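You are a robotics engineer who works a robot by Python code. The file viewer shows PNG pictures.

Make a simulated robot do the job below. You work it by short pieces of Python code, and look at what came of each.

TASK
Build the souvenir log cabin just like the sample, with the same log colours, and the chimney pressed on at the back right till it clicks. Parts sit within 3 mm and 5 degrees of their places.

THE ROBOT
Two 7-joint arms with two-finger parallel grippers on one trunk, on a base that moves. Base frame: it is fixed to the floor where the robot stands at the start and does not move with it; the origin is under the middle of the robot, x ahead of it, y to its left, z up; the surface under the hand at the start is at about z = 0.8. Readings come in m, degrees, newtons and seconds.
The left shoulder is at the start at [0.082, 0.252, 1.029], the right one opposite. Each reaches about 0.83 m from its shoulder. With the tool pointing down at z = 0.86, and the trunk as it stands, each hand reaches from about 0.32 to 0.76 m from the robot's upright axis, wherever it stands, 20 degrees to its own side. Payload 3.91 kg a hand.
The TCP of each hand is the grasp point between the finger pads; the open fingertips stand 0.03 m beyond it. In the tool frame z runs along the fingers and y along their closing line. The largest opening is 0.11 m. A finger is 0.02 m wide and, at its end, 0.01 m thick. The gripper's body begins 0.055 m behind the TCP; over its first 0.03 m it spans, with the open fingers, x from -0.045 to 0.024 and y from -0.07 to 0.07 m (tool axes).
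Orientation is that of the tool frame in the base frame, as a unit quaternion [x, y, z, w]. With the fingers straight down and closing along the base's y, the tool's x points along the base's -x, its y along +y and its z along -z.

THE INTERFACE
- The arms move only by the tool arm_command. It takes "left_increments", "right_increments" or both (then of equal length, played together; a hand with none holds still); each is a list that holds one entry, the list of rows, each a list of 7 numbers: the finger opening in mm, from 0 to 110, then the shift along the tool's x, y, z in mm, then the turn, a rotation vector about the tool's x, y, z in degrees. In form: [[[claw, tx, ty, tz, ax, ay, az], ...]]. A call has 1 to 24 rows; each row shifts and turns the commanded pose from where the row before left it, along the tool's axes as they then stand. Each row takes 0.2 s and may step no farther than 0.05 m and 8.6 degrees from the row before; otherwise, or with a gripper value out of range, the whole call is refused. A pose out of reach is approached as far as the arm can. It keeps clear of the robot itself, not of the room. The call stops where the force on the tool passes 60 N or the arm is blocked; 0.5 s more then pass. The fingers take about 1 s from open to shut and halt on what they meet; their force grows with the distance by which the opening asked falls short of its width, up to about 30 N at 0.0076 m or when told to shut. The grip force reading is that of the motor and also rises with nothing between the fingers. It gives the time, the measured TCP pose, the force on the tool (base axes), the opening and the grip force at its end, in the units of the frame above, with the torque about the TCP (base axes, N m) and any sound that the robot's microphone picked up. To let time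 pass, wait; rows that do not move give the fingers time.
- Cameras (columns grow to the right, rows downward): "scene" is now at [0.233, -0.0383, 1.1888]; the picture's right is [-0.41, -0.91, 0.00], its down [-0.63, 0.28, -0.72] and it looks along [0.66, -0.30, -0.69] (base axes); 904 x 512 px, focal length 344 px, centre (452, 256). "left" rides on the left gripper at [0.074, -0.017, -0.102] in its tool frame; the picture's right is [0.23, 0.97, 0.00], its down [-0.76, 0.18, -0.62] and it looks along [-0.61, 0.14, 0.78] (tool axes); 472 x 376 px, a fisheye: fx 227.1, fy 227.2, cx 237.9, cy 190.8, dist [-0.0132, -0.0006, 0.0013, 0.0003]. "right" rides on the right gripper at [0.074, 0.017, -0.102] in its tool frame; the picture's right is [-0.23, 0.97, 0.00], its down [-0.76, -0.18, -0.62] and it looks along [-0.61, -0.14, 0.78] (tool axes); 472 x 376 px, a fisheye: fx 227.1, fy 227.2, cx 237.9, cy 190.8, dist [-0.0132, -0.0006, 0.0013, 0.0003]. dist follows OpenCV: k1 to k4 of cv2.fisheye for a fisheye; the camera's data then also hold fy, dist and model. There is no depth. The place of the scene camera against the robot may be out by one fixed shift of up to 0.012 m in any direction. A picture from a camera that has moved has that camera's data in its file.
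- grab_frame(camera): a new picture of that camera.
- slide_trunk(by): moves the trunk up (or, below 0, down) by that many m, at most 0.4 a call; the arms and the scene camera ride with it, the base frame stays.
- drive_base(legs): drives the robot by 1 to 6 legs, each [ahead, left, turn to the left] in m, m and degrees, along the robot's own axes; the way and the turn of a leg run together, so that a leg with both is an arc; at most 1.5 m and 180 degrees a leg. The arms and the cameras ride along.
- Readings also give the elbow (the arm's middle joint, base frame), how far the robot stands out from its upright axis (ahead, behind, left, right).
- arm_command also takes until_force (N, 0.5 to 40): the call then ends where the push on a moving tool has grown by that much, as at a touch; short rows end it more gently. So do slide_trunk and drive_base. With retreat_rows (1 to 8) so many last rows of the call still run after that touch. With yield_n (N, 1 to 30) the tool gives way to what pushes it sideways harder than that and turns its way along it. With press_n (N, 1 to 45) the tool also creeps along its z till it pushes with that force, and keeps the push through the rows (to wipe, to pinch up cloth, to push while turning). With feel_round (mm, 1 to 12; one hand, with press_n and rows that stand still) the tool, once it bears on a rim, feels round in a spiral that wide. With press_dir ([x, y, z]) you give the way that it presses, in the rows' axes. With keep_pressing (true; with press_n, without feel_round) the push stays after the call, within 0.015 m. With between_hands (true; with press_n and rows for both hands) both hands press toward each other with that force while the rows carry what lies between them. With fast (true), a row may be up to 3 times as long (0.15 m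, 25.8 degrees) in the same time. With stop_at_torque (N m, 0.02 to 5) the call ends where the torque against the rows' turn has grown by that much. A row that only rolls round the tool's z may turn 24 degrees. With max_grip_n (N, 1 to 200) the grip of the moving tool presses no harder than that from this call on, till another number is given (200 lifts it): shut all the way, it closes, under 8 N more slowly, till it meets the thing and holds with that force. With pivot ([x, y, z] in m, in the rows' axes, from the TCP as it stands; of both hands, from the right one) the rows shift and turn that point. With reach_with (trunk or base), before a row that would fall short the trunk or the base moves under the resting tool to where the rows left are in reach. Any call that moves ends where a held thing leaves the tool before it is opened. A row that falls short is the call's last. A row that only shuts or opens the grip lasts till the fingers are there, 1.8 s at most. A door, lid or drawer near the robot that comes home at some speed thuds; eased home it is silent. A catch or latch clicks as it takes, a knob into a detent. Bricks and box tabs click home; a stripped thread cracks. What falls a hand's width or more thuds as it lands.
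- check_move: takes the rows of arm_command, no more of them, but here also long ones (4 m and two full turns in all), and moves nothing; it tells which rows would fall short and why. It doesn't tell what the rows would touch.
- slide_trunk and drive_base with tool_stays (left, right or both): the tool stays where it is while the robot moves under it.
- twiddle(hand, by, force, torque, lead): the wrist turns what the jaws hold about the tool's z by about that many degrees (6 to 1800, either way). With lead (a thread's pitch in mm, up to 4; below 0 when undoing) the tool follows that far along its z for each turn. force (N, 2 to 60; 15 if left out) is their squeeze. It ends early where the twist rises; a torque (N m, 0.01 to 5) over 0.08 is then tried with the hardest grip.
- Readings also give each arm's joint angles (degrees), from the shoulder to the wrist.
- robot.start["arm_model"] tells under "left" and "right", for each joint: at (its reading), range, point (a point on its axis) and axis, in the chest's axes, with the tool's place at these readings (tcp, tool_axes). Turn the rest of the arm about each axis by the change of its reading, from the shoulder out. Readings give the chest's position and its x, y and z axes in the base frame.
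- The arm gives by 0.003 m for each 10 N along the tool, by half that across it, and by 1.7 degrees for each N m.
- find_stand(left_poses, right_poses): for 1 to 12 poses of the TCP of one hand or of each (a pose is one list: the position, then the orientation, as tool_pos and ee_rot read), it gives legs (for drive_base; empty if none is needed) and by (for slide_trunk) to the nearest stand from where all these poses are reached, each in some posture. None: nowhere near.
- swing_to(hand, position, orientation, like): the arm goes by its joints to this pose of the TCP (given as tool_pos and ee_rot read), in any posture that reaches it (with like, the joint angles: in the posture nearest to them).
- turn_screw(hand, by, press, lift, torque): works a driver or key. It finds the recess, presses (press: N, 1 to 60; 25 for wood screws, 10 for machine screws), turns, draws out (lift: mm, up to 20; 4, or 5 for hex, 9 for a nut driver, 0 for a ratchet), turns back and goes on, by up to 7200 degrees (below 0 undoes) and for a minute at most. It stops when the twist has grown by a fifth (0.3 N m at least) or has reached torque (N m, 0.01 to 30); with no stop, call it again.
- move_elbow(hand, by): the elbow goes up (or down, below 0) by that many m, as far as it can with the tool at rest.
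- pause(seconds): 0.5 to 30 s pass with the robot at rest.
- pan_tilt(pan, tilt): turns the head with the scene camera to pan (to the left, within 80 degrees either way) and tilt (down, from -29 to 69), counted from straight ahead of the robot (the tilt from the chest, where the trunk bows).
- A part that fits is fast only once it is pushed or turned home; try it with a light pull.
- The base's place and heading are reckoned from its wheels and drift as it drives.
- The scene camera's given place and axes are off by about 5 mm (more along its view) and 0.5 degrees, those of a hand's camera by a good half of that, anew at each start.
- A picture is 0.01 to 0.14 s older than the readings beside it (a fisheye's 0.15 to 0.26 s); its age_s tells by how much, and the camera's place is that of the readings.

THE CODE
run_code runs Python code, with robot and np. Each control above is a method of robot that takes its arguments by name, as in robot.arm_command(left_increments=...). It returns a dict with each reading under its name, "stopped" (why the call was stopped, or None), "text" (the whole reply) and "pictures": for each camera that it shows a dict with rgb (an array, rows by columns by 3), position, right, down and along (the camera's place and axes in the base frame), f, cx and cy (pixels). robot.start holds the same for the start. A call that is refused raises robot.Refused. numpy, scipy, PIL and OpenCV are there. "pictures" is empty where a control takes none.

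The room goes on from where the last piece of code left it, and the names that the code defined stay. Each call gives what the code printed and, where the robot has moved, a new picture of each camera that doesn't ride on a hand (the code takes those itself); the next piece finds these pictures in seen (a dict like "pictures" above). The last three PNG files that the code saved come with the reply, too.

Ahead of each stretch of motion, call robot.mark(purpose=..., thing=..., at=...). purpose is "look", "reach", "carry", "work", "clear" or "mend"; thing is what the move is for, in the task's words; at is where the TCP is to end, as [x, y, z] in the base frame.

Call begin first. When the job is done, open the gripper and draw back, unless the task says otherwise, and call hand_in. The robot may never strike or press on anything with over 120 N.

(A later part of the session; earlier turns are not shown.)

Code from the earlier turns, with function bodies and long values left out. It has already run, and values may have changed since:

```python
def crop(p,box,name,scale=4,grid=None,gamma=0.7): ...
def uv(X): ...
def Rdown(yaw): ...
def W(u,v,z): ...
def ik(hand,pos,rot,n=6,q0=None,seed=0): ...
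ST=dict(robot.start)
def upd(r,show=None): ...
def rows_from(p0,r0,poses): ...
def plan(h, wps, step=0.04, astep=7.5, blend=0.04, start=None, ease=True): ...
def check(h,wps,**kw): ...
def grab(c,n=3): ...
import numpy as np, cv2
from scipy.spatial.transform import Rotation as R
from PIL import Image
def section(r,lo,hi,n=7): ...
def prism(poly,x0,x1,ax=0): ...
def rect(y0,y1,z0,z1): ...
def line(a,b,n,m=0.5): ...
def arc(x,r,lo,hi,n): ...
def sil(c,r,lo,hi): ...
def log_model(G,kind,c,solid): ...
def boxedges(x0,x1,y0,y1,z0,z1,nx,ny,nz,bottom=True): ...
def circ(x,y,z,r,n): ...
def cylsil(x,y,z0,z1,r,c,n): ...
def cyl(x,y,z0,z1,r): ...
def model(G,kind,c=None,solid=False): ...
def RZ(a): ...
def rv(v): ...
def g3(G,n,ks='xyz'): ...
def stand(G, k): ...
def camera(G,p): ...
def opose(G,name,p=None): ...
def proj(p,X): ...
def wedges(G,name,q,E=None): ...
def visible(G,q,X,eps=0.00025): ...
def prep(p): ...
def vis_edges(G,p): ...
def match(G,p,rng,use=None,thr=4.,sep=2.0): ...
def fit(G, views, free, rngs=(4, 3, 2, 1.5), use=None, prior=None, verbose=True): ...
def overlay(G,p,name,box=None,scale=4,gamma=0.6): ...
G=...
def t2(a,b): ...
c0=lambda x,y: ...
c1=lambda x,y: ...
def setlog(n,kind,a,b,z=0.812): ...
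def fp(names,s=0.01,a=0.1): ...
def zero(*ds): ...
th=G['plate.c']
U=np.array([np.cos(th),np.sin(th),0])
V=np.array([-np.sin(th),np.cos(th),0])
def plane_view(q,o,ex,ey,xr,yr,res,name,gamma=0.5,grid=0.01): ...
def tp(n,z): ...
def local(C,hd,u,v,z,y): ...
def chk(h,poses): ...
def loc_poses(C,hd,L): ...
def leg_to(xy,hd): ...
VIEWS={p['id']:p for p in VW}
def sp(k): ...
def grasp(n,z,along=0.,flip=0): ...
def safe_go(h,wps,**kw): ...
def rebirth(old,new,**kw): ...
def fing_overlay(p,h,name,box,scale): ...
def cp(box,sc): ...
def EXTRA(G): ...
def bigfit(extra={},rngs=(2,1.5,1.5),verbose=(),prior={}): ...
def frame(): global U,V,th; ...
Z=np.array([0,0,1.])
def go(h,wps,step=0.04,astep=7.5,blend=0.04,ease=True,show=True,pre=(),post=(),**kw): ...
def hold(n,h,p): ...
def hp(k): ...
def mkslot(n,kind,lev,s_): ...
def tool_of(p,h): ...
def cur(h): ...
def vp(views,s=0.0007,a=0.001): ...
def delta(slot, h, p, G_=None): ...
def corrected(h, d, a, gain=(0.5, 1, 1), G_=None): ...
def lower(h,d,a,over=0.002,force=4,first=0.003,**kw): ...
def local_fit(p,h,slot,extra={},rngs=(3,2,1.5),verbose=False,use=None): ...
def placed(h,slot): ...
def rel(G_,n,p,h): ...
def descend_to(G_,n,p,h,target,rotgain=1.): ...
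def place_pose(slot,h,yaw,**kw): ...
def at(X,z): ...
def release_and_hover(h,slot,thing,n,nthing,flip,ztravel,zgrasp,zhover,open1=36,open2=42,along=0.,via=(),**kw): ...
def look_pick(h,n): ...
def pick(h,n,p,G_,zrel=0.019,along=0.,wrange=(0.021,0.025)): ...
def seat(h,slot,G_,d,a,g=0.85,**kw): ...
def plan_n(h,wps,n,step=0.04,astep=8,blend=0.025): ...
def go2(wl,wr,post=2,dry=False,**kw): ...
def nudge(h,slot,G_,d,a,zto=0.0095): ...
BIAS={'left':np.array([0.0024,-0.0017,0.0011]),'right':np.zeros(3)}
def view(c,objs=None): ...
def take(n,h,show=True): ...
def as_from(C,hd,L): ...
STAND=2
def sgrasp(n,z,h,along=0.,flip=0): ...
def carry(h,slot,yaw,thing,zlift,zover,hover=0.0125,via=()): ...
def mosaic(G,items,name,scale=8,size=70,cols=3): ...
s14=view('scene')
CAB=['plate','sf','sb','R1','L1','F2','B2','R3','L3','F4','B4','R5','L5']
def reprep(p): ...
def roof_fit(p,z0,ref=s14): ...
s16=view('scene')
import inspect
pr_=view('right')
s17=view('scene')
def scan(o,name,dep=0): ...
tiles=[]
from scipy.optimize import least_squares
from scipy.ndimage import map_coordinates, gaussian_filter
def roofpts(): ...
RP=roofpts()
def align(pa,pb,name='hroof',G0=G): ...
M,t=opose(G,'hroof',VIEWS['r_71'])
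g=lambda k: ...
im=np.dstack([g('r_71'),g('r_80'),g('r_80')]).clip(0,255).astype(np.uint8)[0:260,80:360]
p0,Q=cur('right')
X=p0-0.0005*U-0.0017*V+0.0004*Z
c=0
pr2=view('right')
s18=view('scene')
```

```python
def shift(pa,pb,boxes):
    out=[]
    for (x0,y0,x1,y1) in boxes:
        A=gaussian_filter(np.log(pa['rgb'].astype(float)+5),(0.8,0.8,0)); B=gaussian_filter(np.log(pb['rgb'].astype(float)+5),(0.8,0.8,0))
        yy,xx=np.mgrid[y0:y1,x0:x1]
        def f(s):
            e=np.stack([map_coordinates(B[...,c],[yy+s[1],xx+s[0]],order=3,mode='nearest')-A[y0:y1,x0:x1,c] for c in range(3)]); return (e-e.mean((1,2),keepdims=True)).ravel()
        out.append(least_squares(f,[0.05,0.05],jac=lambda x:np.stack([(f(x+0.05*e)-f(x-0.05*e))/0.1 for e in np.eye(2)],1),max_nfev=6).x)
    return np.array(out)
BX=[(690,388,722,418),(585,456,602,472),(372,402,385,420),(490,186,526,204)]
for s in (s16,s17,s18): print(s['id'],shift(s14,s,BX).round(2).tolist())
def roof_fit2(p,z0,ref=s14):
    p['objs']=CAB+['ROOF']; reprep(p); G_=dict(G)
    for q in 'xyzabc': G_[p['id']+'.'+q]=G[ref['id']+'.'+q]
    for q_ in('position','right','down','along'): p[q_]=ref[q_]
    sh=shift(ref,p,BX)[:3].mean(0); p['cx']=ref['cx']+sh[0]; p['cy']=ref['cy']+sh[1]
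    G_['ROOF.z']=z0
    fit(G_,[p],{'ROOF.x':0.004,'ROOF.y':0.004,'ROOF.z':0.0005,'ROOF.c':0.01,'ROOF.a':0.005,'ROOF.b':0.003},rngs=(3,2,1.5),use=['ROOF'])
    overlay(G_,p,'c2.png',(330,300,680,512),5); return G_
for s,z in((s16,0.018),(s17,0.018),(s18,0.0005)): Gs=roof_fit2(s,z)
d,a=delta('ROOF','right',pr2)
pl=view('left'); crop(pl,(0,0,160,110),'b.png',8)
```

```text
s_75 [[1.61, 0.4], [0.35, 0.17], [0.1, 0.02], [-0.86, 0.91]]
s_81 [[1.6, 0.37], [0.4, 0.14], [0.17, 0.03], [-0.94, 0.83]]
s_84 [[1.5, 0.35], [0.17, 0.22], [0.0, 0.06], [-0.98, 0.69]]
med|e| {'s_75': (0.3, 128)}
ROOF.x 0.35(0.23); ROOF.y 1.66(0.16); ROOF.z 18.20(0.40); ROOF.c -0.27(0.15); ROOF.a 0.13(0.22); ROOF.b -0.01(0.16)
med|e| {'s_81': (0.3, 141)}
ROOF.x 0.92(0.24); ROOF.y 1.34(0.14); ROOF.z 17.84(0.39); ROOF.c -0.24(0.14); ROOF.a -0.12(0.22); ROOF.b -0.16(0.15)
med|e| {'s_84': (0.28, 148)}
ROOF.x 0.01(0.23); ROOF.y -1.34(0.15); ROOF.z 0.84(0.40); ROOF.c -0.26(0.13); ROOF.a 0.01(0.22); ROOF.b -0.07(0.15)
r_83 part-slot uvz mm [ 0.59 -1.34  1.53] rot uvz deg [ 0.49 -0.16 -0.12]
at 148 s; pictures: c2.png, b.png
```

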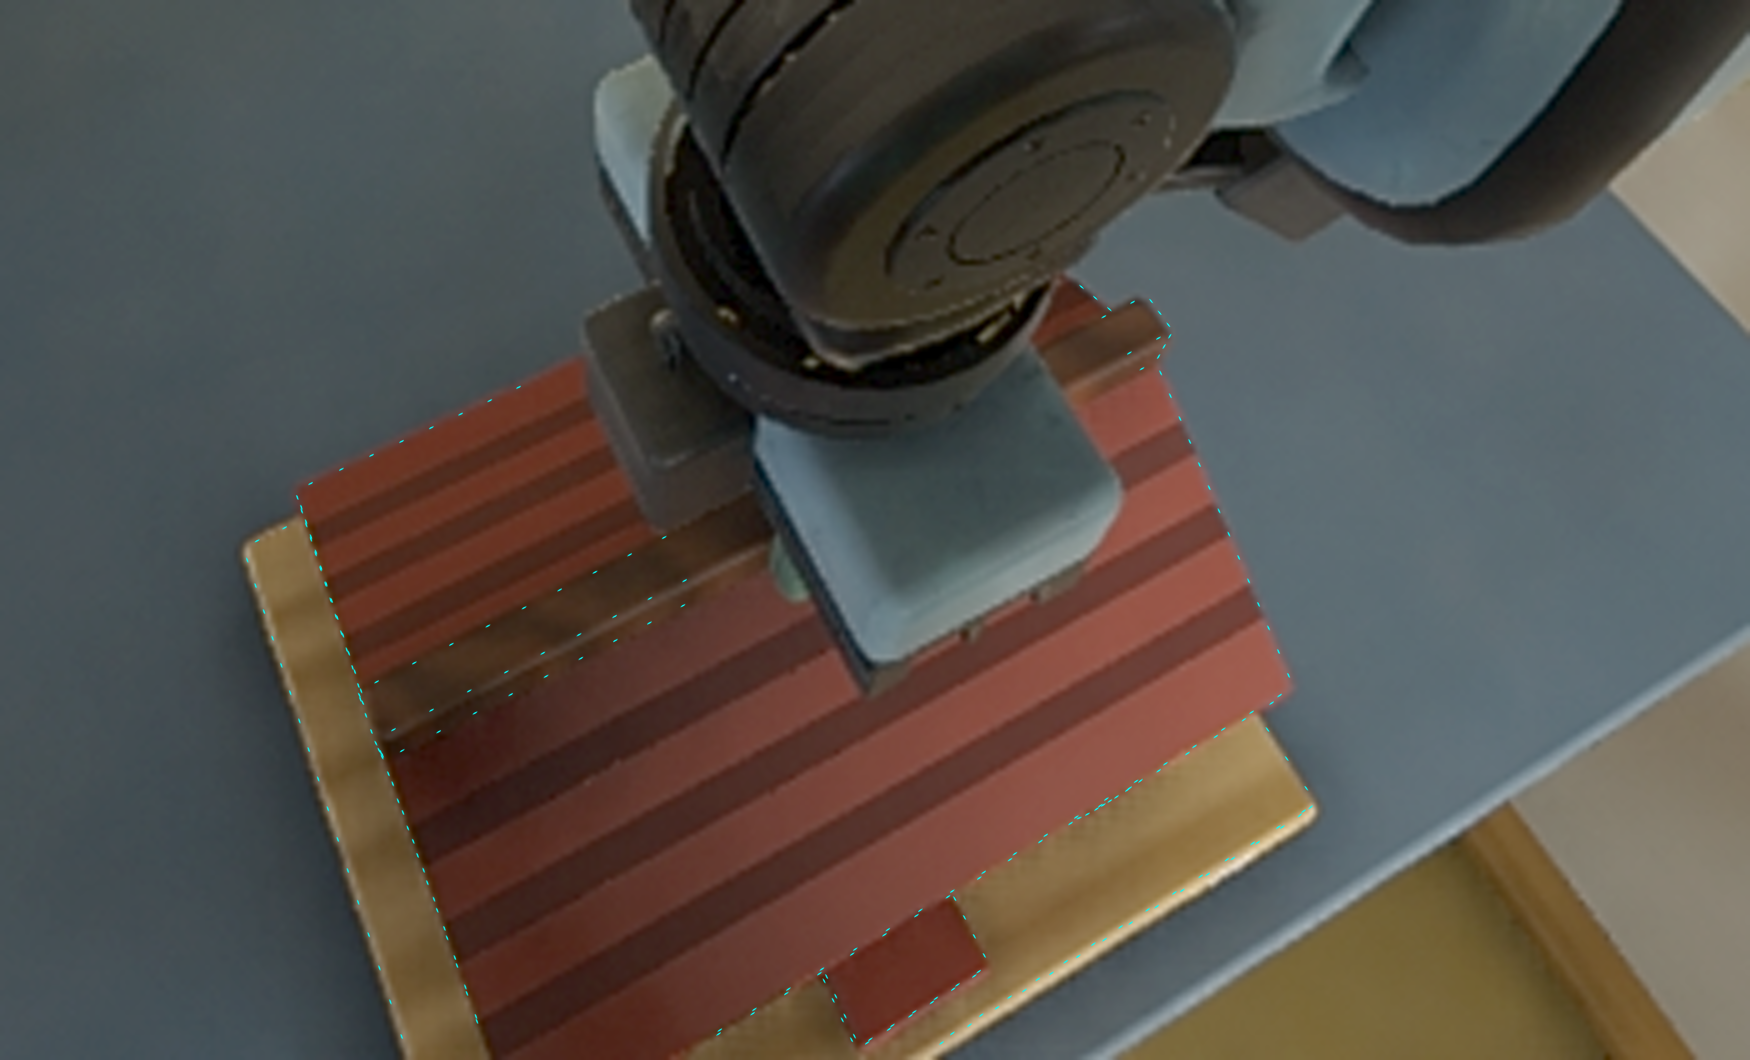

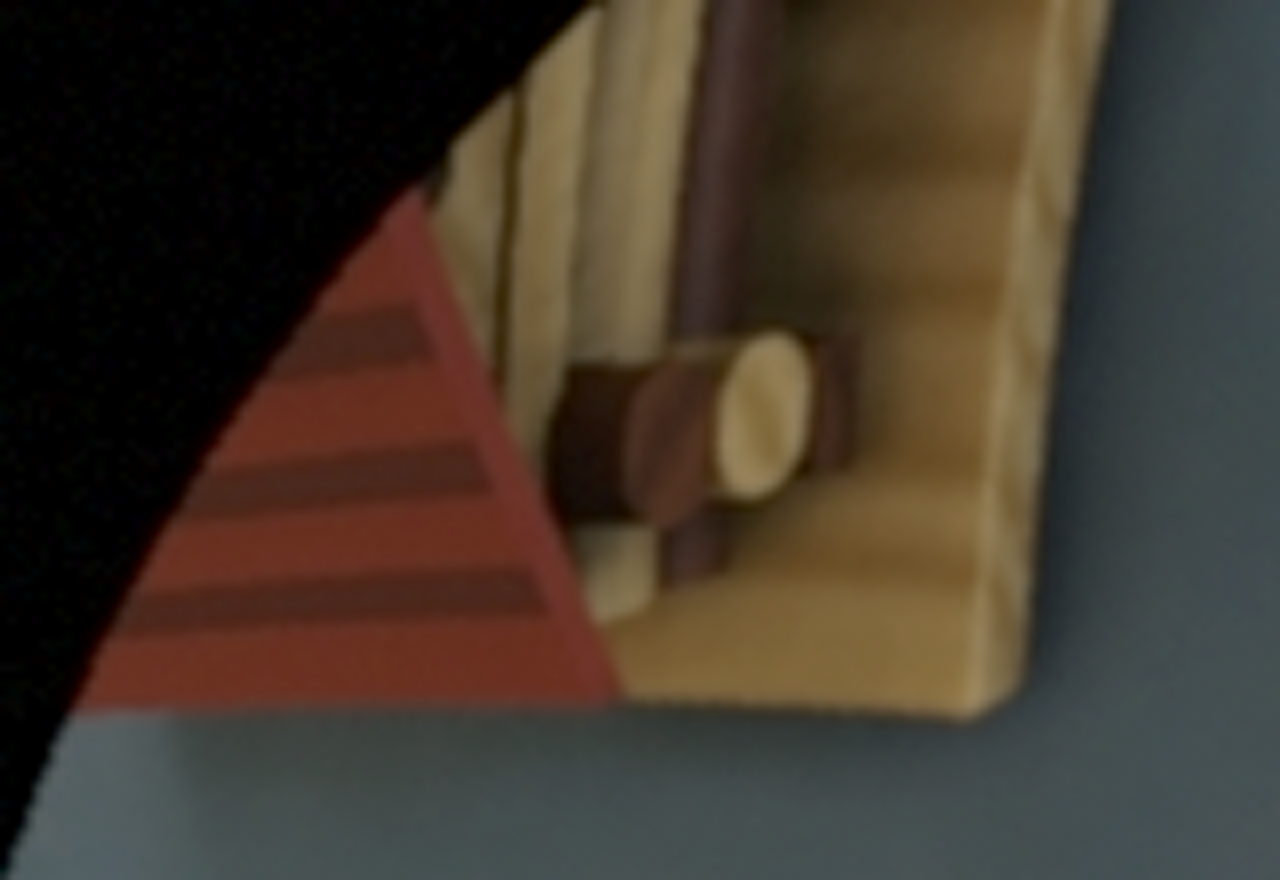

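```python
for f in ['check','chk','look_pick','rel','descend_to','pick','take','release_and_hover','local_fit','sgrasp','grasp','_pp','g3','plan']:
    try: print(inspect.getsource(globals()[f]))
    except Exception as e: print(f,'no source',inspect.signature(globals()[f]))
thd=np.degrees(th)
for yaw in (0,30,60,90):
    Q=Rdown(yaw+thd); print('yaw',yaw)
    chk('right',[(W(0.518,-0.202,1.012),Rdown(90+thd)),(W(0.768,-0.504,0.905),Q),(W(0.768,-0.504,0.849),Q),(W(0.74,-0.47,1.0),Q),(W(0.552,-0.246,1.04),Q),(W(0.552,-0.246,0.985),Q)])
```

```text
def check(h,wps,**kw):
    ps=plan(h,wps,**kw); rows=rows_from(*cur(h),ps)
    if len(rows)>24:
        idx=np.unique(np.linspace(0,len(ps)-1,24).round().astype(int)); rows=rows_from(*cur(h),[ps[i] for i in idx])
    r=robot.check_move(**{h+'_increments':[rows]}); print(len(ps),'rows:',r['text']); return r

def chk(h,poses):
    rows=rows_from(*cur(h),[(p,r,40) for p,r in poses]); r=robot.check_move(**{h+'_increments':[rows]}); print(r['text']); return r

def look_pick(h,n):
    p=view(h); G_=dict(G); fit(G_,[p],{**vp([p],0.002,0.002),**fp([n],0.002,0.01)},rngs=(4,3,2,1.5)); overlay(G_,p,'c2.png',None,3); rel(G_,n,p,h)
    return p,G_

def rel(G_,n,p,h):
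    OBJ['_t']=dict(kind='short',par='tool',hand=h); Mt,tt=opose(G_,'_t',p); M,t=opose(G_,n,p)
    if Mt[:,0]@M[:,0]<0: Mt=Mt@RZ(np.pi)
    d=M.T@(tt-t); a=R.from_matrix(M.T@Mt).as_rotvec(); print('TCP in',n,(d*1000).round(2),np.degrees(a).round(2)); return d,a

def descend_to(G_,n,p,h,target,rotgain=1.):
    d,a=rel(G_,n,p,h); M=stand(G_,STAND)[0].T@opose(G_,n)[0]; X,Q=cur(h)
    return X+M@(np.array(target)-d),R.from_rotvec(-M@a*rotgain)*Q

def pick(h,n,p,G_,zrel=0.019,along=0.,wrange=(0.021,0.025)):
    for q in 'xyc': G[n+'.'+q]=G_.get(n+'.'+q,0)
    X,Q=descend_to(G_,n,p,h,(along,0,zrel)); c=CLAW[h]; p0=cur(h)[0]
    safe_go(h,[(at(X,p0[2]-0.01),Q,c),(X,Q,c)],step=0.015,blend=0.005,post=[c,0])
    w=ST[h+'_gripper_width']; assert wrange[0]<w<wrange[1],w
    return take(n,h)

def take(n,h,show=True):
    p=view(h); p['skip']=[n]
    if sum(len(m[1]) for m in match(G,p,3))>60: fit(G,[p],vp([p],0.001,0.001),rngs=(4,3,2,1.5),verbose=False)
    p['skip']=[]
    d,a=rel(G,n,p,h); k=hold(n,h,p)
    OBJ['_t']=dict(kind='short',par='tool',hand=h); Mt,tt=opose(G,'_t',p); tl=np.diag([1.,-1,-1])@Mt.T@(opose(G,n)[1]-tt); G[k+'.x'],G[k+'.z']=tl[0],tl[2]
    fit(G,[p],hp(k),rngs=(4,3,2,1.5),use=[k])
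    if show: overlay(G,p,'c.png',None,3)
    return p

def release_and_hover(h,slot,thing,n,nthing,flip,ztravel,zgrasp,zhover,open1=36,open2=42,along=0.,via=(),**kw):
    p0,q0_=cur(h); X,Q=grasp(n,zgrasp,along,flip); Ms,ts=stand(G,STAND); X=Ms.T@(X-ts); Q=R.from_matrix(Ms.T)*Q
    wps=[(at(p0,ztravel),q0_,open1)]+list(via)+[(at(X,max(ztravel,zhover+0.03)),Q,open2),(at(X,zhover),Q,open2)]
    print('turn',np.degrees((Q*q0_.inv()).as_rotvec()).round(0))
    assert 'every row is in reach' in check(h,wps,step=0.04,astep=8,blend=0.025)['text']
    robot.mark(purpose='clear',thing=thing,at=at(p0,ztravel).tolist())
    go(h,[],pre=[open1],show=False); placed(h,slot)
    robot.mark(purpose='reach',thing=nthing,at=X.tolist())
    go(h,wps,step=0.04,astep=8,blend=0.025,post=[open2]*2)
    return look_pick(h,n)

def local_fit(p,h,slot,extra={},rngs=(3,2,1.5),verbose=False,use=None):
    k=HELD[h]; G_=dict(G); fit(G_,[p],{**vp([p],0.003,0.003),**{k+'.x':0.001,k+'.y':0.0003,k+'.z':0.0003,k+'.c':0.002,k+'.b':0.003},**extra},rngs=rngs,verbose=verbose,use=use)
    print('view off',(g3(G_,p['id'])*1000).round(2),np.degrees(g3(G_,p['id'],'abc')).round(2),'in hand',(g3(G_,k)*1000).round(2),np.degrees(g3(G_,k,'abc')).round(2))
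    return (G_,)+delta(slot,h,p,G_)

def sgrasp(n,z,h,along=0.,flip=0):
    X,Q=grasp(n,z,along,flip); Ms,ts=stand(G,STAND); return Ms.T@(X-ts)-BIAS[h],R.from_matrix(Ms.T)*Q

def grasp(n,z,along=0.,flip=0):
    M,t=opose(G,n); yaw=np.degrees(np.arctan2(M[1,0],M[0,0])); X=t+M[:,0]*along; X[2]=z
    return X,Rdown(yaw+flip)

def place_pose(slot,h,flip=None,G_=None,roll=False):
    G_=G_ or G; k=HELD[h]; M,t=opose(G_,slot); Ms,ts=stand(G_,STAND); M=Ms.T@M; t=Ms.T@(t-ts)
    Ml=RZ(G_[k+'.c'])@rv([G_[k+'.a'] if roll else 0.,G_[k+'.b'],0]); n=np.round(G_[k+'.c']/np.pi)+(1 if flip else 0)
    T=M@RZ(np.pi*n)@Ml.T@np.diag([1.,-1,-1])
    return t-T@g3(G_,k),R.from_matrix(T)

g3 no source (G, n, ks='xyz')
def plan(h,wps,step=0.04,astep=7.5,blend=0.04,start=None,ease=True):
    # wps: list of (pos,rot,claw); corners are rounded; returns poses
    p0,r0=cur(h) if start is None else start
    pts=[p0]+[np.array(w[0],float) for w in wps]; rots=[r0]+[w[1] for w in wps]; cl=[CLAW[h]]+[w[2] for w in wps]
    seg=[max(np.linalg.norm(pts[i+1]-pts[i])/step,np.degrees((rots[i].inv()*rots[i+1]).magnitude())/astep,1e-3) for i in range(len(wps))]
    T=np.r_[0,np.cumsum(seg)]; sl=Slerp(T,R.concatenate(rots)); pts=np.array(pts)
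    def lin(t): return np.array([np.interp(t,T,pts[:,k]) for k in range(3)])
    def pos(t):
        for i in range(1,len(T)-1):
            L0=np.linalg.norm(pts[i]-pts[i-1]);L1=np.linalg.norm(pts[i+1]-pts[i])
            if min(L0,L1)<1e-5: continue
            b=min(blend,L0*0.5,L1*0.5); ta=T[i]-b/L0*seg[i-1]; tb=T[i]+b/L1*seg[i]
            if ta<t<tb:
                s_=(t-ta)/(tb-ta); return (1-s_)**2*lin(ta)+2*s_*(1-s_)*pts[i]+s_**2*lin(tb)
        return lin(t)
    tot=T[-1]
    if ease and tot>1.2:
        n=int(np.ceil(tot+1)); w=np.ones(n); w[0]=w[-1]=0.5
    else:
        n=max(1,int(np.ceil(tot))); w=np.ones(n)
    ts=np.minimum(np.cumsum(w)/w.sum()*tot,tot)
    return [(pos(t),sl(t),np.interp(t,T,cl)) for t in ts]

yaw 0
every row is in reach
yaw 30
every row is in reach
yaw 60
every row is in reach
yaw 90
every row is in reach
at 148 s; pictures: scene
```

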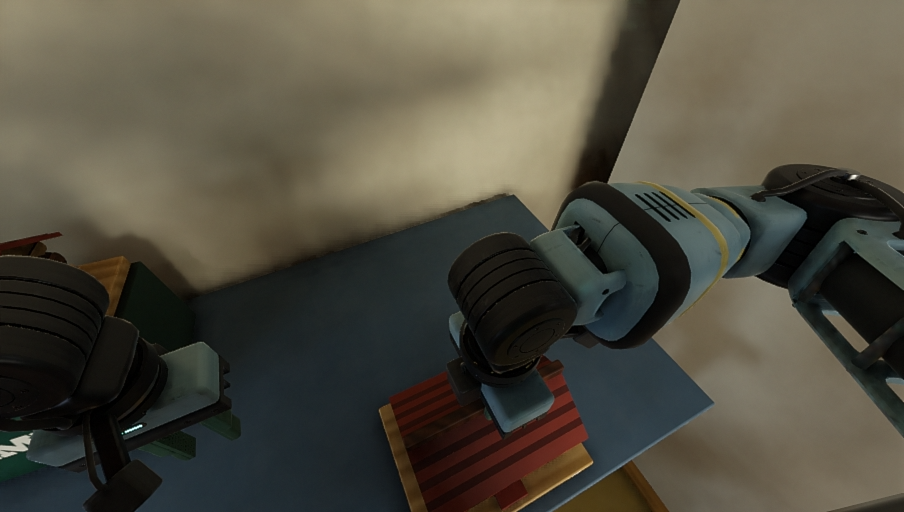

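```python
h='right'; p0,q0_=cur(h)
X=p0+0.0008*V-0.0004*Z
robot.mark(purpose='clear',thing='roof',at=at(X,1.012).tolist())
r=go(h,[(X,q0_,0)],ease=False,post=[0,32]); placed(h,'ROOF')
pr3=view(h)
G['chim.c']=float(th); Xc,Qc=sgrasp('chim',0.849,h); print(uv(Xc),np.degrees((Qc*q0_.inv()).as_rotvec()).round(1))
Qc=Rdown(thd); p0,q0_=cur(h)
wps=[(at(p0,1.025),q0_,34),(W(0.64,-0.35,1.015),Rdown(thd+45),42),(at(Xc,0.95),Qc,48),(at(Xc,0.90),Qc,48)]
assert 'every row is in reach' in check(h,wps,step=0.04,astep=8,blend=0.025)['text'] and ST['right_gripper_width']>0.028
robot.mark(purpose='reach',thing='chimney',at=Xc.tolist())
r=go(h,wps,step=0.04,astep=8,blend=0.025,post=[48]*2)
pc=view(h); overlay(G,pc,'a.png',None,3)
```

```text
extra: {'left_mean force': [0.03, -0.09, -0.13], 'right_mean force': [0.23, 0.15, -0.25], "right joints allow a turn about the tool's z of": [170.0, -170.0]}
right t 148.6 pos [0.4474, -0.3307, 0.9782] rpy [-0.22  0.46 74.88] F [0.0, -1.2, 0.5] M [0.02, 0.01, 0.01] w 0.0323 gf 0.2 
   q [97.2, 26.7, -86.7, 131.0, 80.7, -95.7, -1.9] elbow [0.3344, -0.614, 1.1457]
   miss uvz mm [ 0.7 -1.5 -2.1] rot [-0.13 -0.    0.03] chest [0.2416, -0.1252, 1.211] [0.2233, -0.1117, -30.7]
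[ 0.7671 -0.5041  0.8491] [  0.5  -0.1 -89.9]
15 rows: every row is in reach
extra: {'left_mean force': [0.42, 0.1, 0.3], 'right_mean force': [0.0, -0.34, -0.83], "right joints allow a turn about the tool's z of": [160.0, -180.0]}
right t 152.1 pos [0.6088, -0.6851, 0.9014] rpy [  0.     0.   -15.51] F [-0.1, 0.6, 0.5] M [0.01, 0.01, -0.05] w 0.0483 gf 0.0 
   q [93.4, 30.1, -80.3, 55.2, 78.0, -84.1, 9.3] elbow [0.3095, -0.6228, 1.1272]
   miss uvz mm [-1.   0.8  2.9] rot [-0.11  0.19 -0.47] chest [0.2415, -0.1251, 1.2109] [0.2233, -0.1117, -30.7]
at 152 s; pictures: scene, a.png
```

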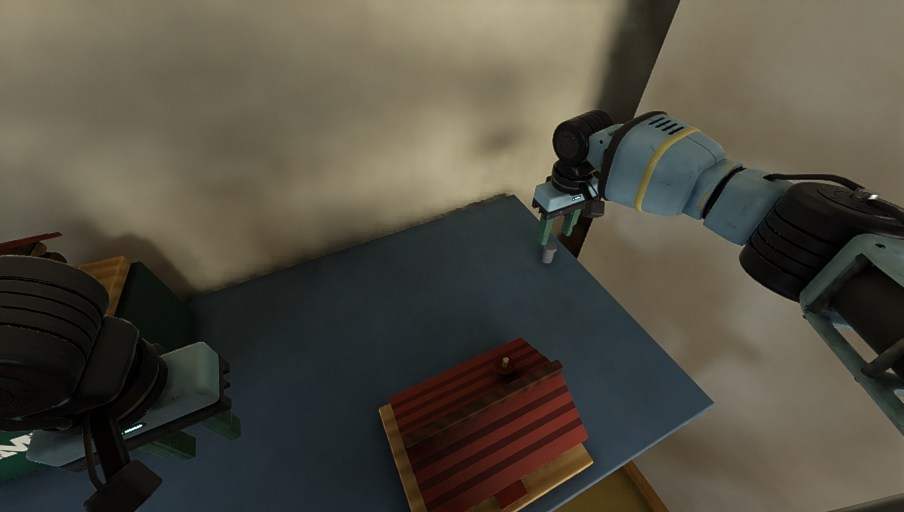

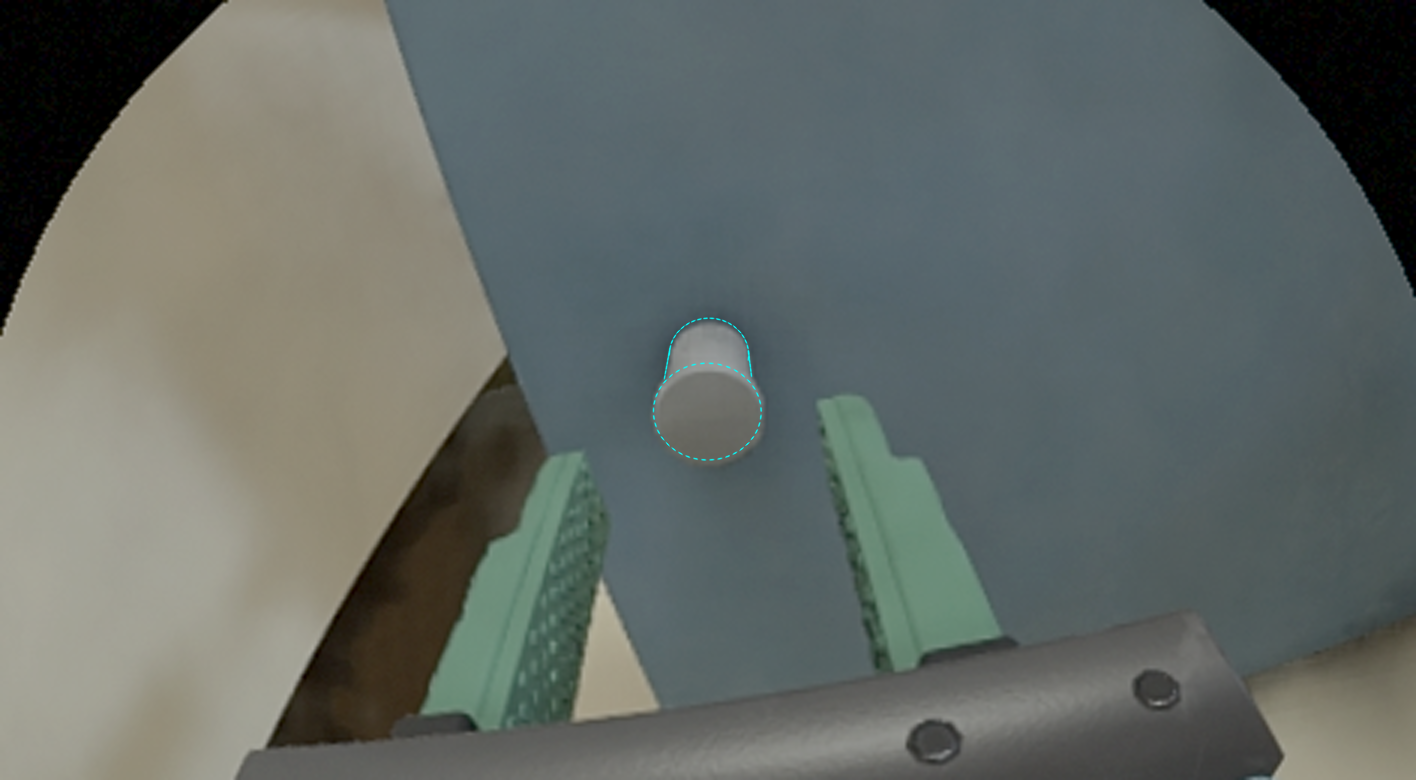

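```python
s19=view('scene'); BX=[(585,456,602,472),(372,402,385,420),(372,402,385,420)]
print(shift(s14,s19,BX)); Gs=roof_fit2(s19,0.0)
pc=view(h); G_=dict(G); fit(G_,[pc],{**vp([pc],0.001,0.001),'chim.x':0.004,'chim.y':0.004},rngs=(4,3,2,1.5),use=['chim'])
rel(G_,'chim',pc,h); overlay(G_,pc,'a.png',(190,80,290,180),10); crop(pc,(190,80,290,180),'b.png',10,gamma=1)
```

```text
[[ 0.1531  0.145 ]
 [-0.0109 -0.0916]
 [-0.0109 -0.0916]]
med|e| {'s_88': (0.24, 238)}
ROOF.x -0.28(0.20); ROOF.y -1.43(0.14); ROOF.z 0.39(0.37); ROOF.c -0.47(0.12); ROOF.a 0.02(0.16); ROOF.b -0.02(0.14)
med|e| {'r_89': (0.31, 74)}
r_89.x 0.69(0.97); r_89.y -0.46(0.97); r_89.z 0.33(0.81); r_89.a -0.00(0.06); r_89.b -0.01(0.06); r_89.c -0.00(0.06); chim.x 613.18(1.03); chim.y -686.64(1.01)
TCP in chim [-2.95  1.06 99.  ] [-0.11  0.19 -0.48]
at 152 s; pictures: c2.png, a.png, b.png
```

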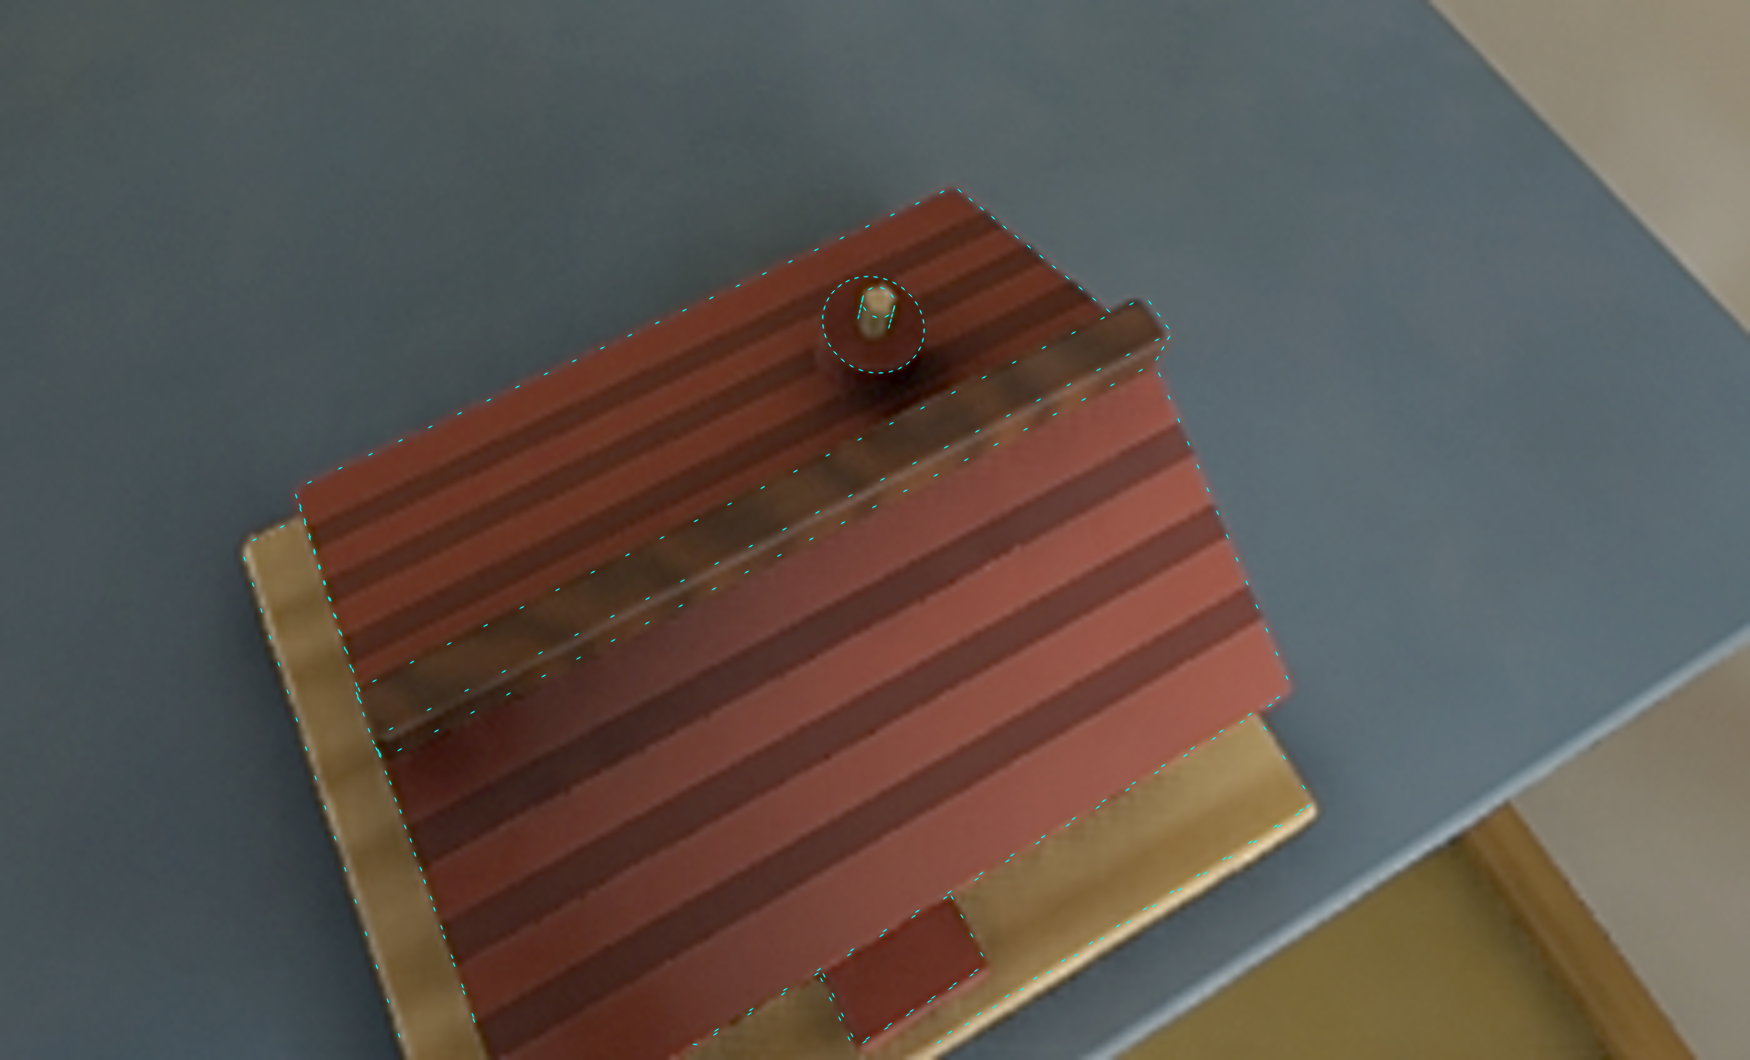

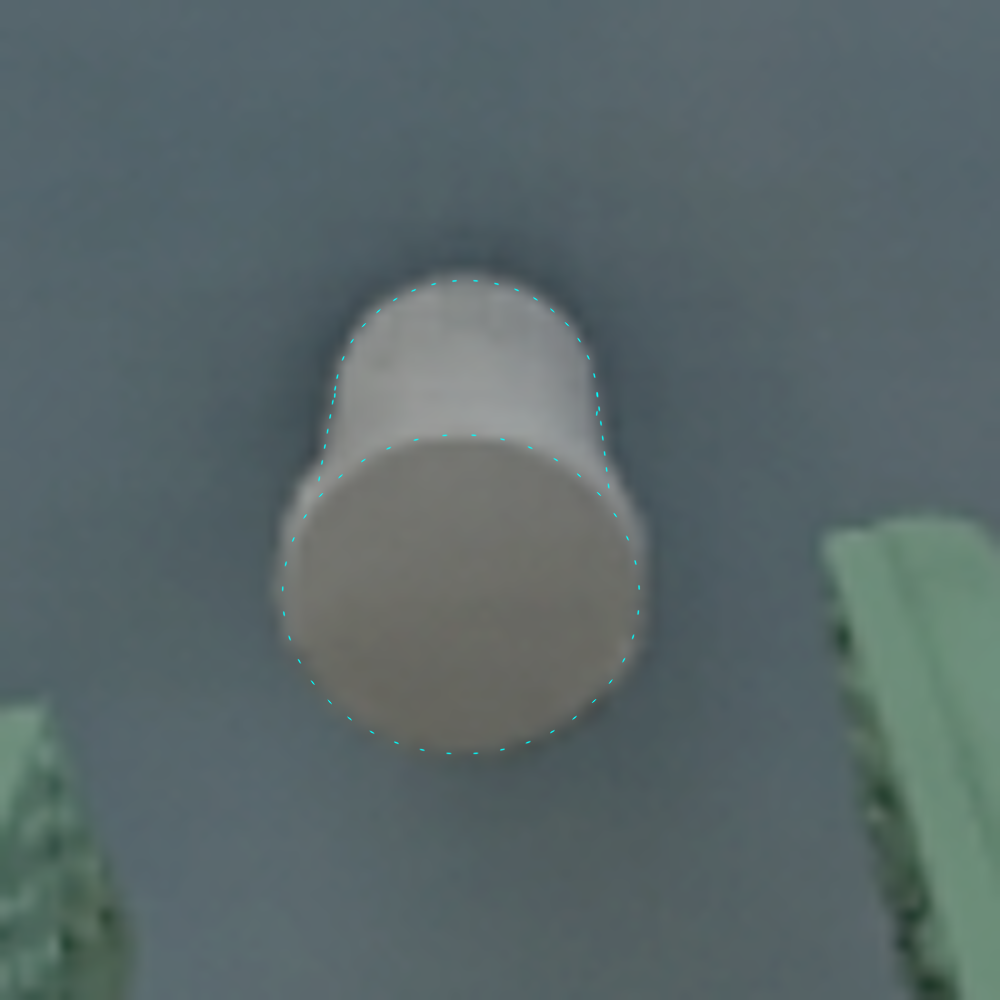

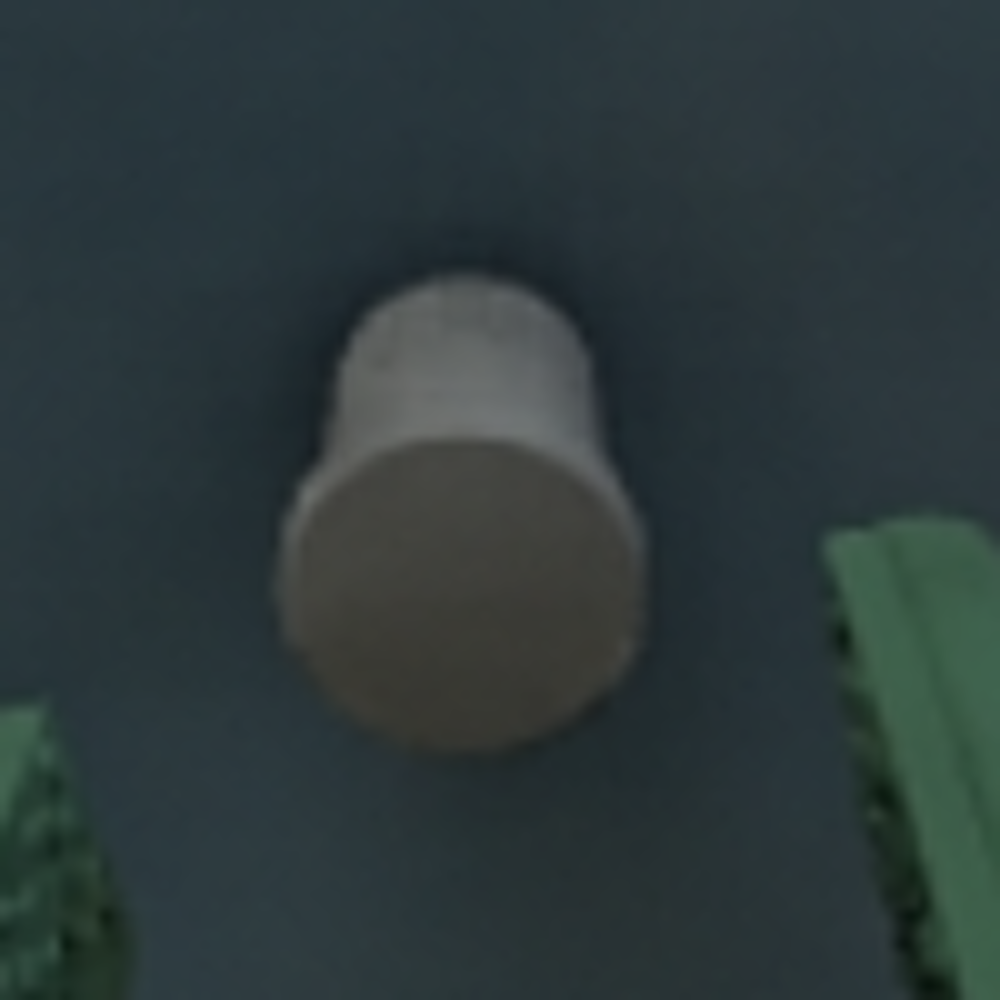

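```python
for q in 'xyzabc': G['ROOF.'+q]=Gs.get('ROOF.'+q,0)
G['ROOF.z']=0.0
for q in 'xy': G['chim.'+q]=G_['chim.'+q]
X,Q=descend_to(G_,'chim',pc,h,(0,0,0.044)); p0,q0_=cur(h); print(uv(X-p0)*1000,np.degrees((Q*q0_.inv()).as_rotvec()))
assert (Q*q0_.inv()).magnitude()<0.03
robot.mark(purpose='reach',thing='chimney',at=X.tolist())
safe_go(h,[(at(X,p0[2]-0.02),Q,48),(X,Q,44)],step=0.015,blend=0.005,post=[44,0])
pg=view(h); G_=dict(G); pg['objs']=['chim']
fit(G_,[pg],{**vp([pg],0.001,0.001),'chim.x':0.004,'chim.y':0.004},rngs=(4,3,2,1.5),use=['chim'])
rel(G_,'chim',pg,h); overlay(G_,pg,'a.png',(170,100,310,240),8)
```

```text
TCP in chim [-2.95  1.06 99.  ] [-0.11  0.19 -0.48]
[  2.9454  -1.06   -55.0032] [ 0.0582 -0.2103  0.481 ]
5 rows: every row is in reach
extra: {'left_mean force': [-0.13, 0.07, -0.26], 'right_mean force': [0.06, -0.01, -0.15], "right joints allow a turn about the tool's z of": [170.0, -170.0]}
right t 154.4 pos [0.6114, -0.6864, 0.8463] rpy [ -0.13   0.1  -14.82] F [-0.5, 0.0, -0.1] M [0.0, 0.01, 0.01] w 0.0264 gf 30.1 
   q [88.9, 25.9, -80.1, 46.6, 76.2, -78.6, 4.6] elbow [0.323, -0.6046, 1.1032]
   miss uvz mm [ 0.9 -0.1 -2.8] rot [-0.21  0.07  0.2 ] chest [0.2416, -0.1252, 1.2109] [0.2233, -0.1117, -30.7]
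med|e| {'r_90': (0.19, 42)}
r_90.x 0.79(0.97); r_90.y -0.51(0.97); r_90.z 0.21(0.67); r_90.a 0.00(0.06); r_90.b -0.00(0.06); r_90.c -0.00(0.06); chim.x 613.32(1.02); chim.y -686.55(1.01)
TCP in chim [ 0.86 -0.26 41.06] [-0.21  0.07  0.2 ]
at 154 s; pictures: scene, a.png
```

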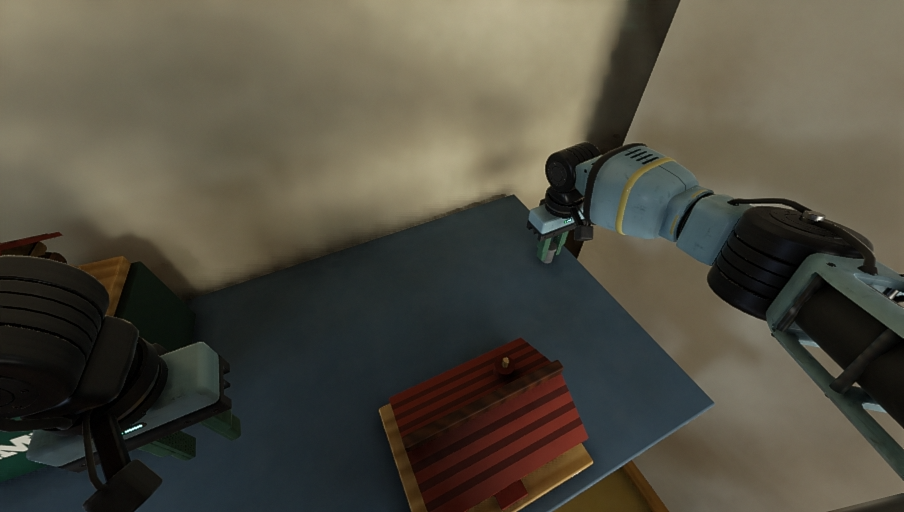

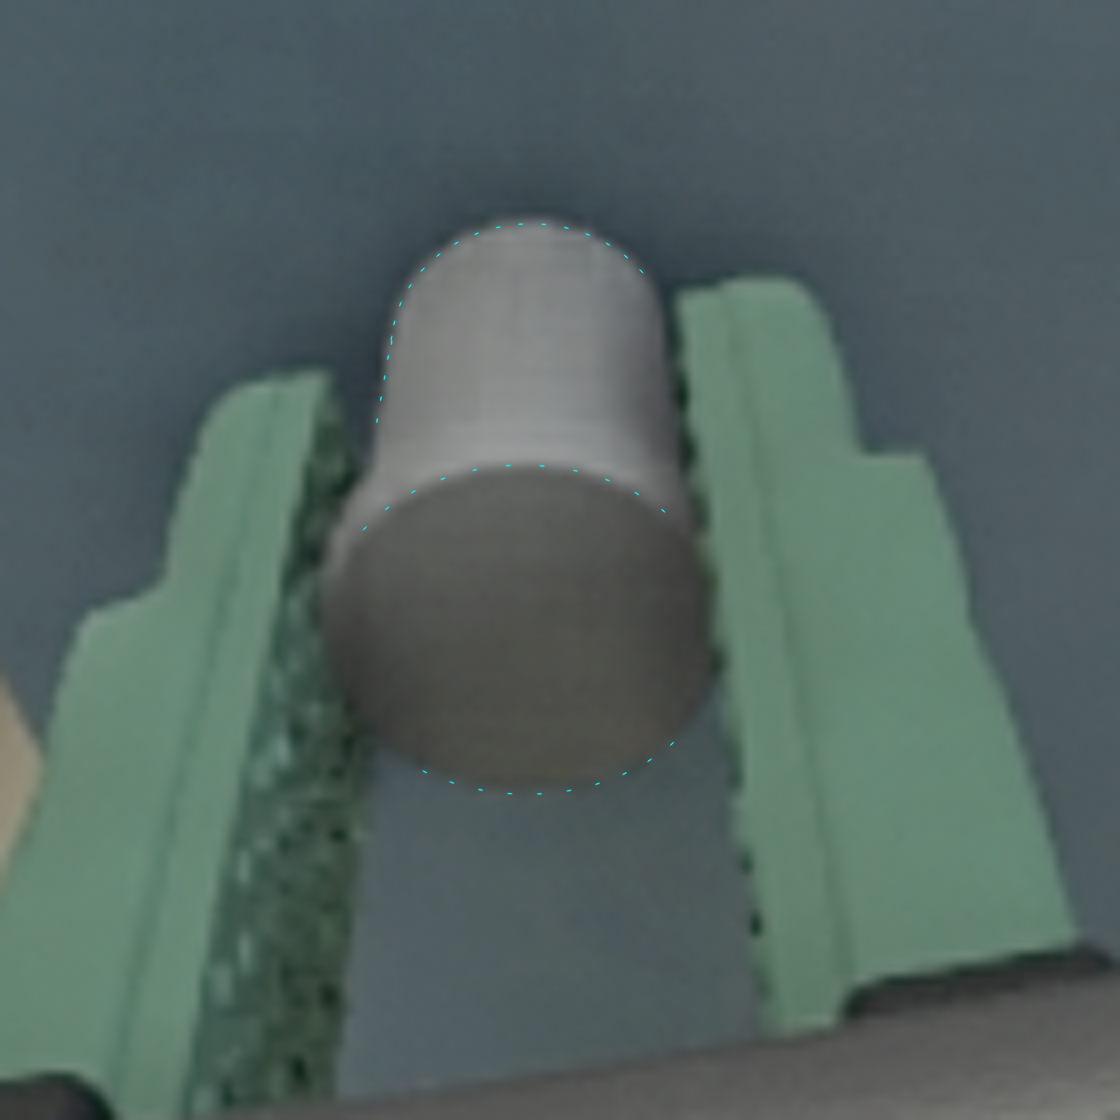

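```python
k=hold('chim',h,pg)
G.update({k+'.x':0.0008,k+'.y':0.0,k+'.z':0.0417,k+'.a':0.,k+'.b':0.,k+'.c':0.})
pg['objs']=[k]
fit(G,[pg],{k+'.x':0.002,k+'.y':0.0005,k+'.z':0.0005,k+'.a':0.003,k+'.b':0.003},rngs=(3,2,1.5),use=[k])
Ms,ts=stand(G,STAND); Pch=Ms.T@(opose(G,'CH')[1]-ts); Qc=Rdown(thd); Xs=Pch-Qc.apply(g3(G,k))-BIAS[h]; print('seat TCP',uv(Xs),BIAS)
p0,q0_=cur(h)
wps=[(at(p0,0.90),Qc,0),(W(0.64,-0.35,1.04),Qc,0),(Xs+Z*0.068,Qc,0),(Xs+Z*0.057,Qc,0)]
assert abs(uv(Xs)-[0.552,-0.247,0.991]).max()<0.005
robot.mark(purpose='carry',thing='chimney',at=Xs.tolist())
safe_go(h,wps,step=0.035,blend=0.04,post=[0,0,0])
ph=view(h); overlay(G,ph,'a.png',None,3); crop(ph,(170,60,310,200),'b.png',8)
```

```text
expected in hand [ 0.0185  0.0091 40.8441] [ 0.2111 -0.0767  0.0001]
med|e| {'r_90': (0.17, 40)}
hchim.x 0.56(0.25); hchim.y 0.24(0.17); hchim.z 41.67(0.44); hchim.a -0.00(0.16); hchim.b -0.03(0.15)
seat TCP [ 0.5507 -0.2481  0.9907] {'left': array([ 0.0008, -0.0008,  0.0005]), 'right': array([ 0.0008, -0.0005,  0.0002])}
14 rows: every row is in reach
extra: {'left_mean force': [0.06, -0.14, -0.21], 'right_mean force': [-0.18, 0.28, -0.29], "right joints allow a turn about the tool's z of": [90.0, -250.0]}
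right t 157.9 pos [0.4641, -0.3841, 1.0489] rpy [  0.45   0.06 -14.82] F [-0.4, 0.1, 0.6] M [0.03, 0.01, -0.02] w 0.0264 gf 30.1 
   q [105.5, 34.3, -79.9, 127.7, 93.0, -97.8, 77.5] elbow [0.2991, -0.6392, 1.1945]
   miss uvz mm [-3.1 -1.8  1.1] rot [ 0.25 -0.07  0.32] chest [0.2415, -0.125, 1.2109] [0.2233, -0.1117, -30.7]
at 158 s; pictures: scene, a.png, b.png
```

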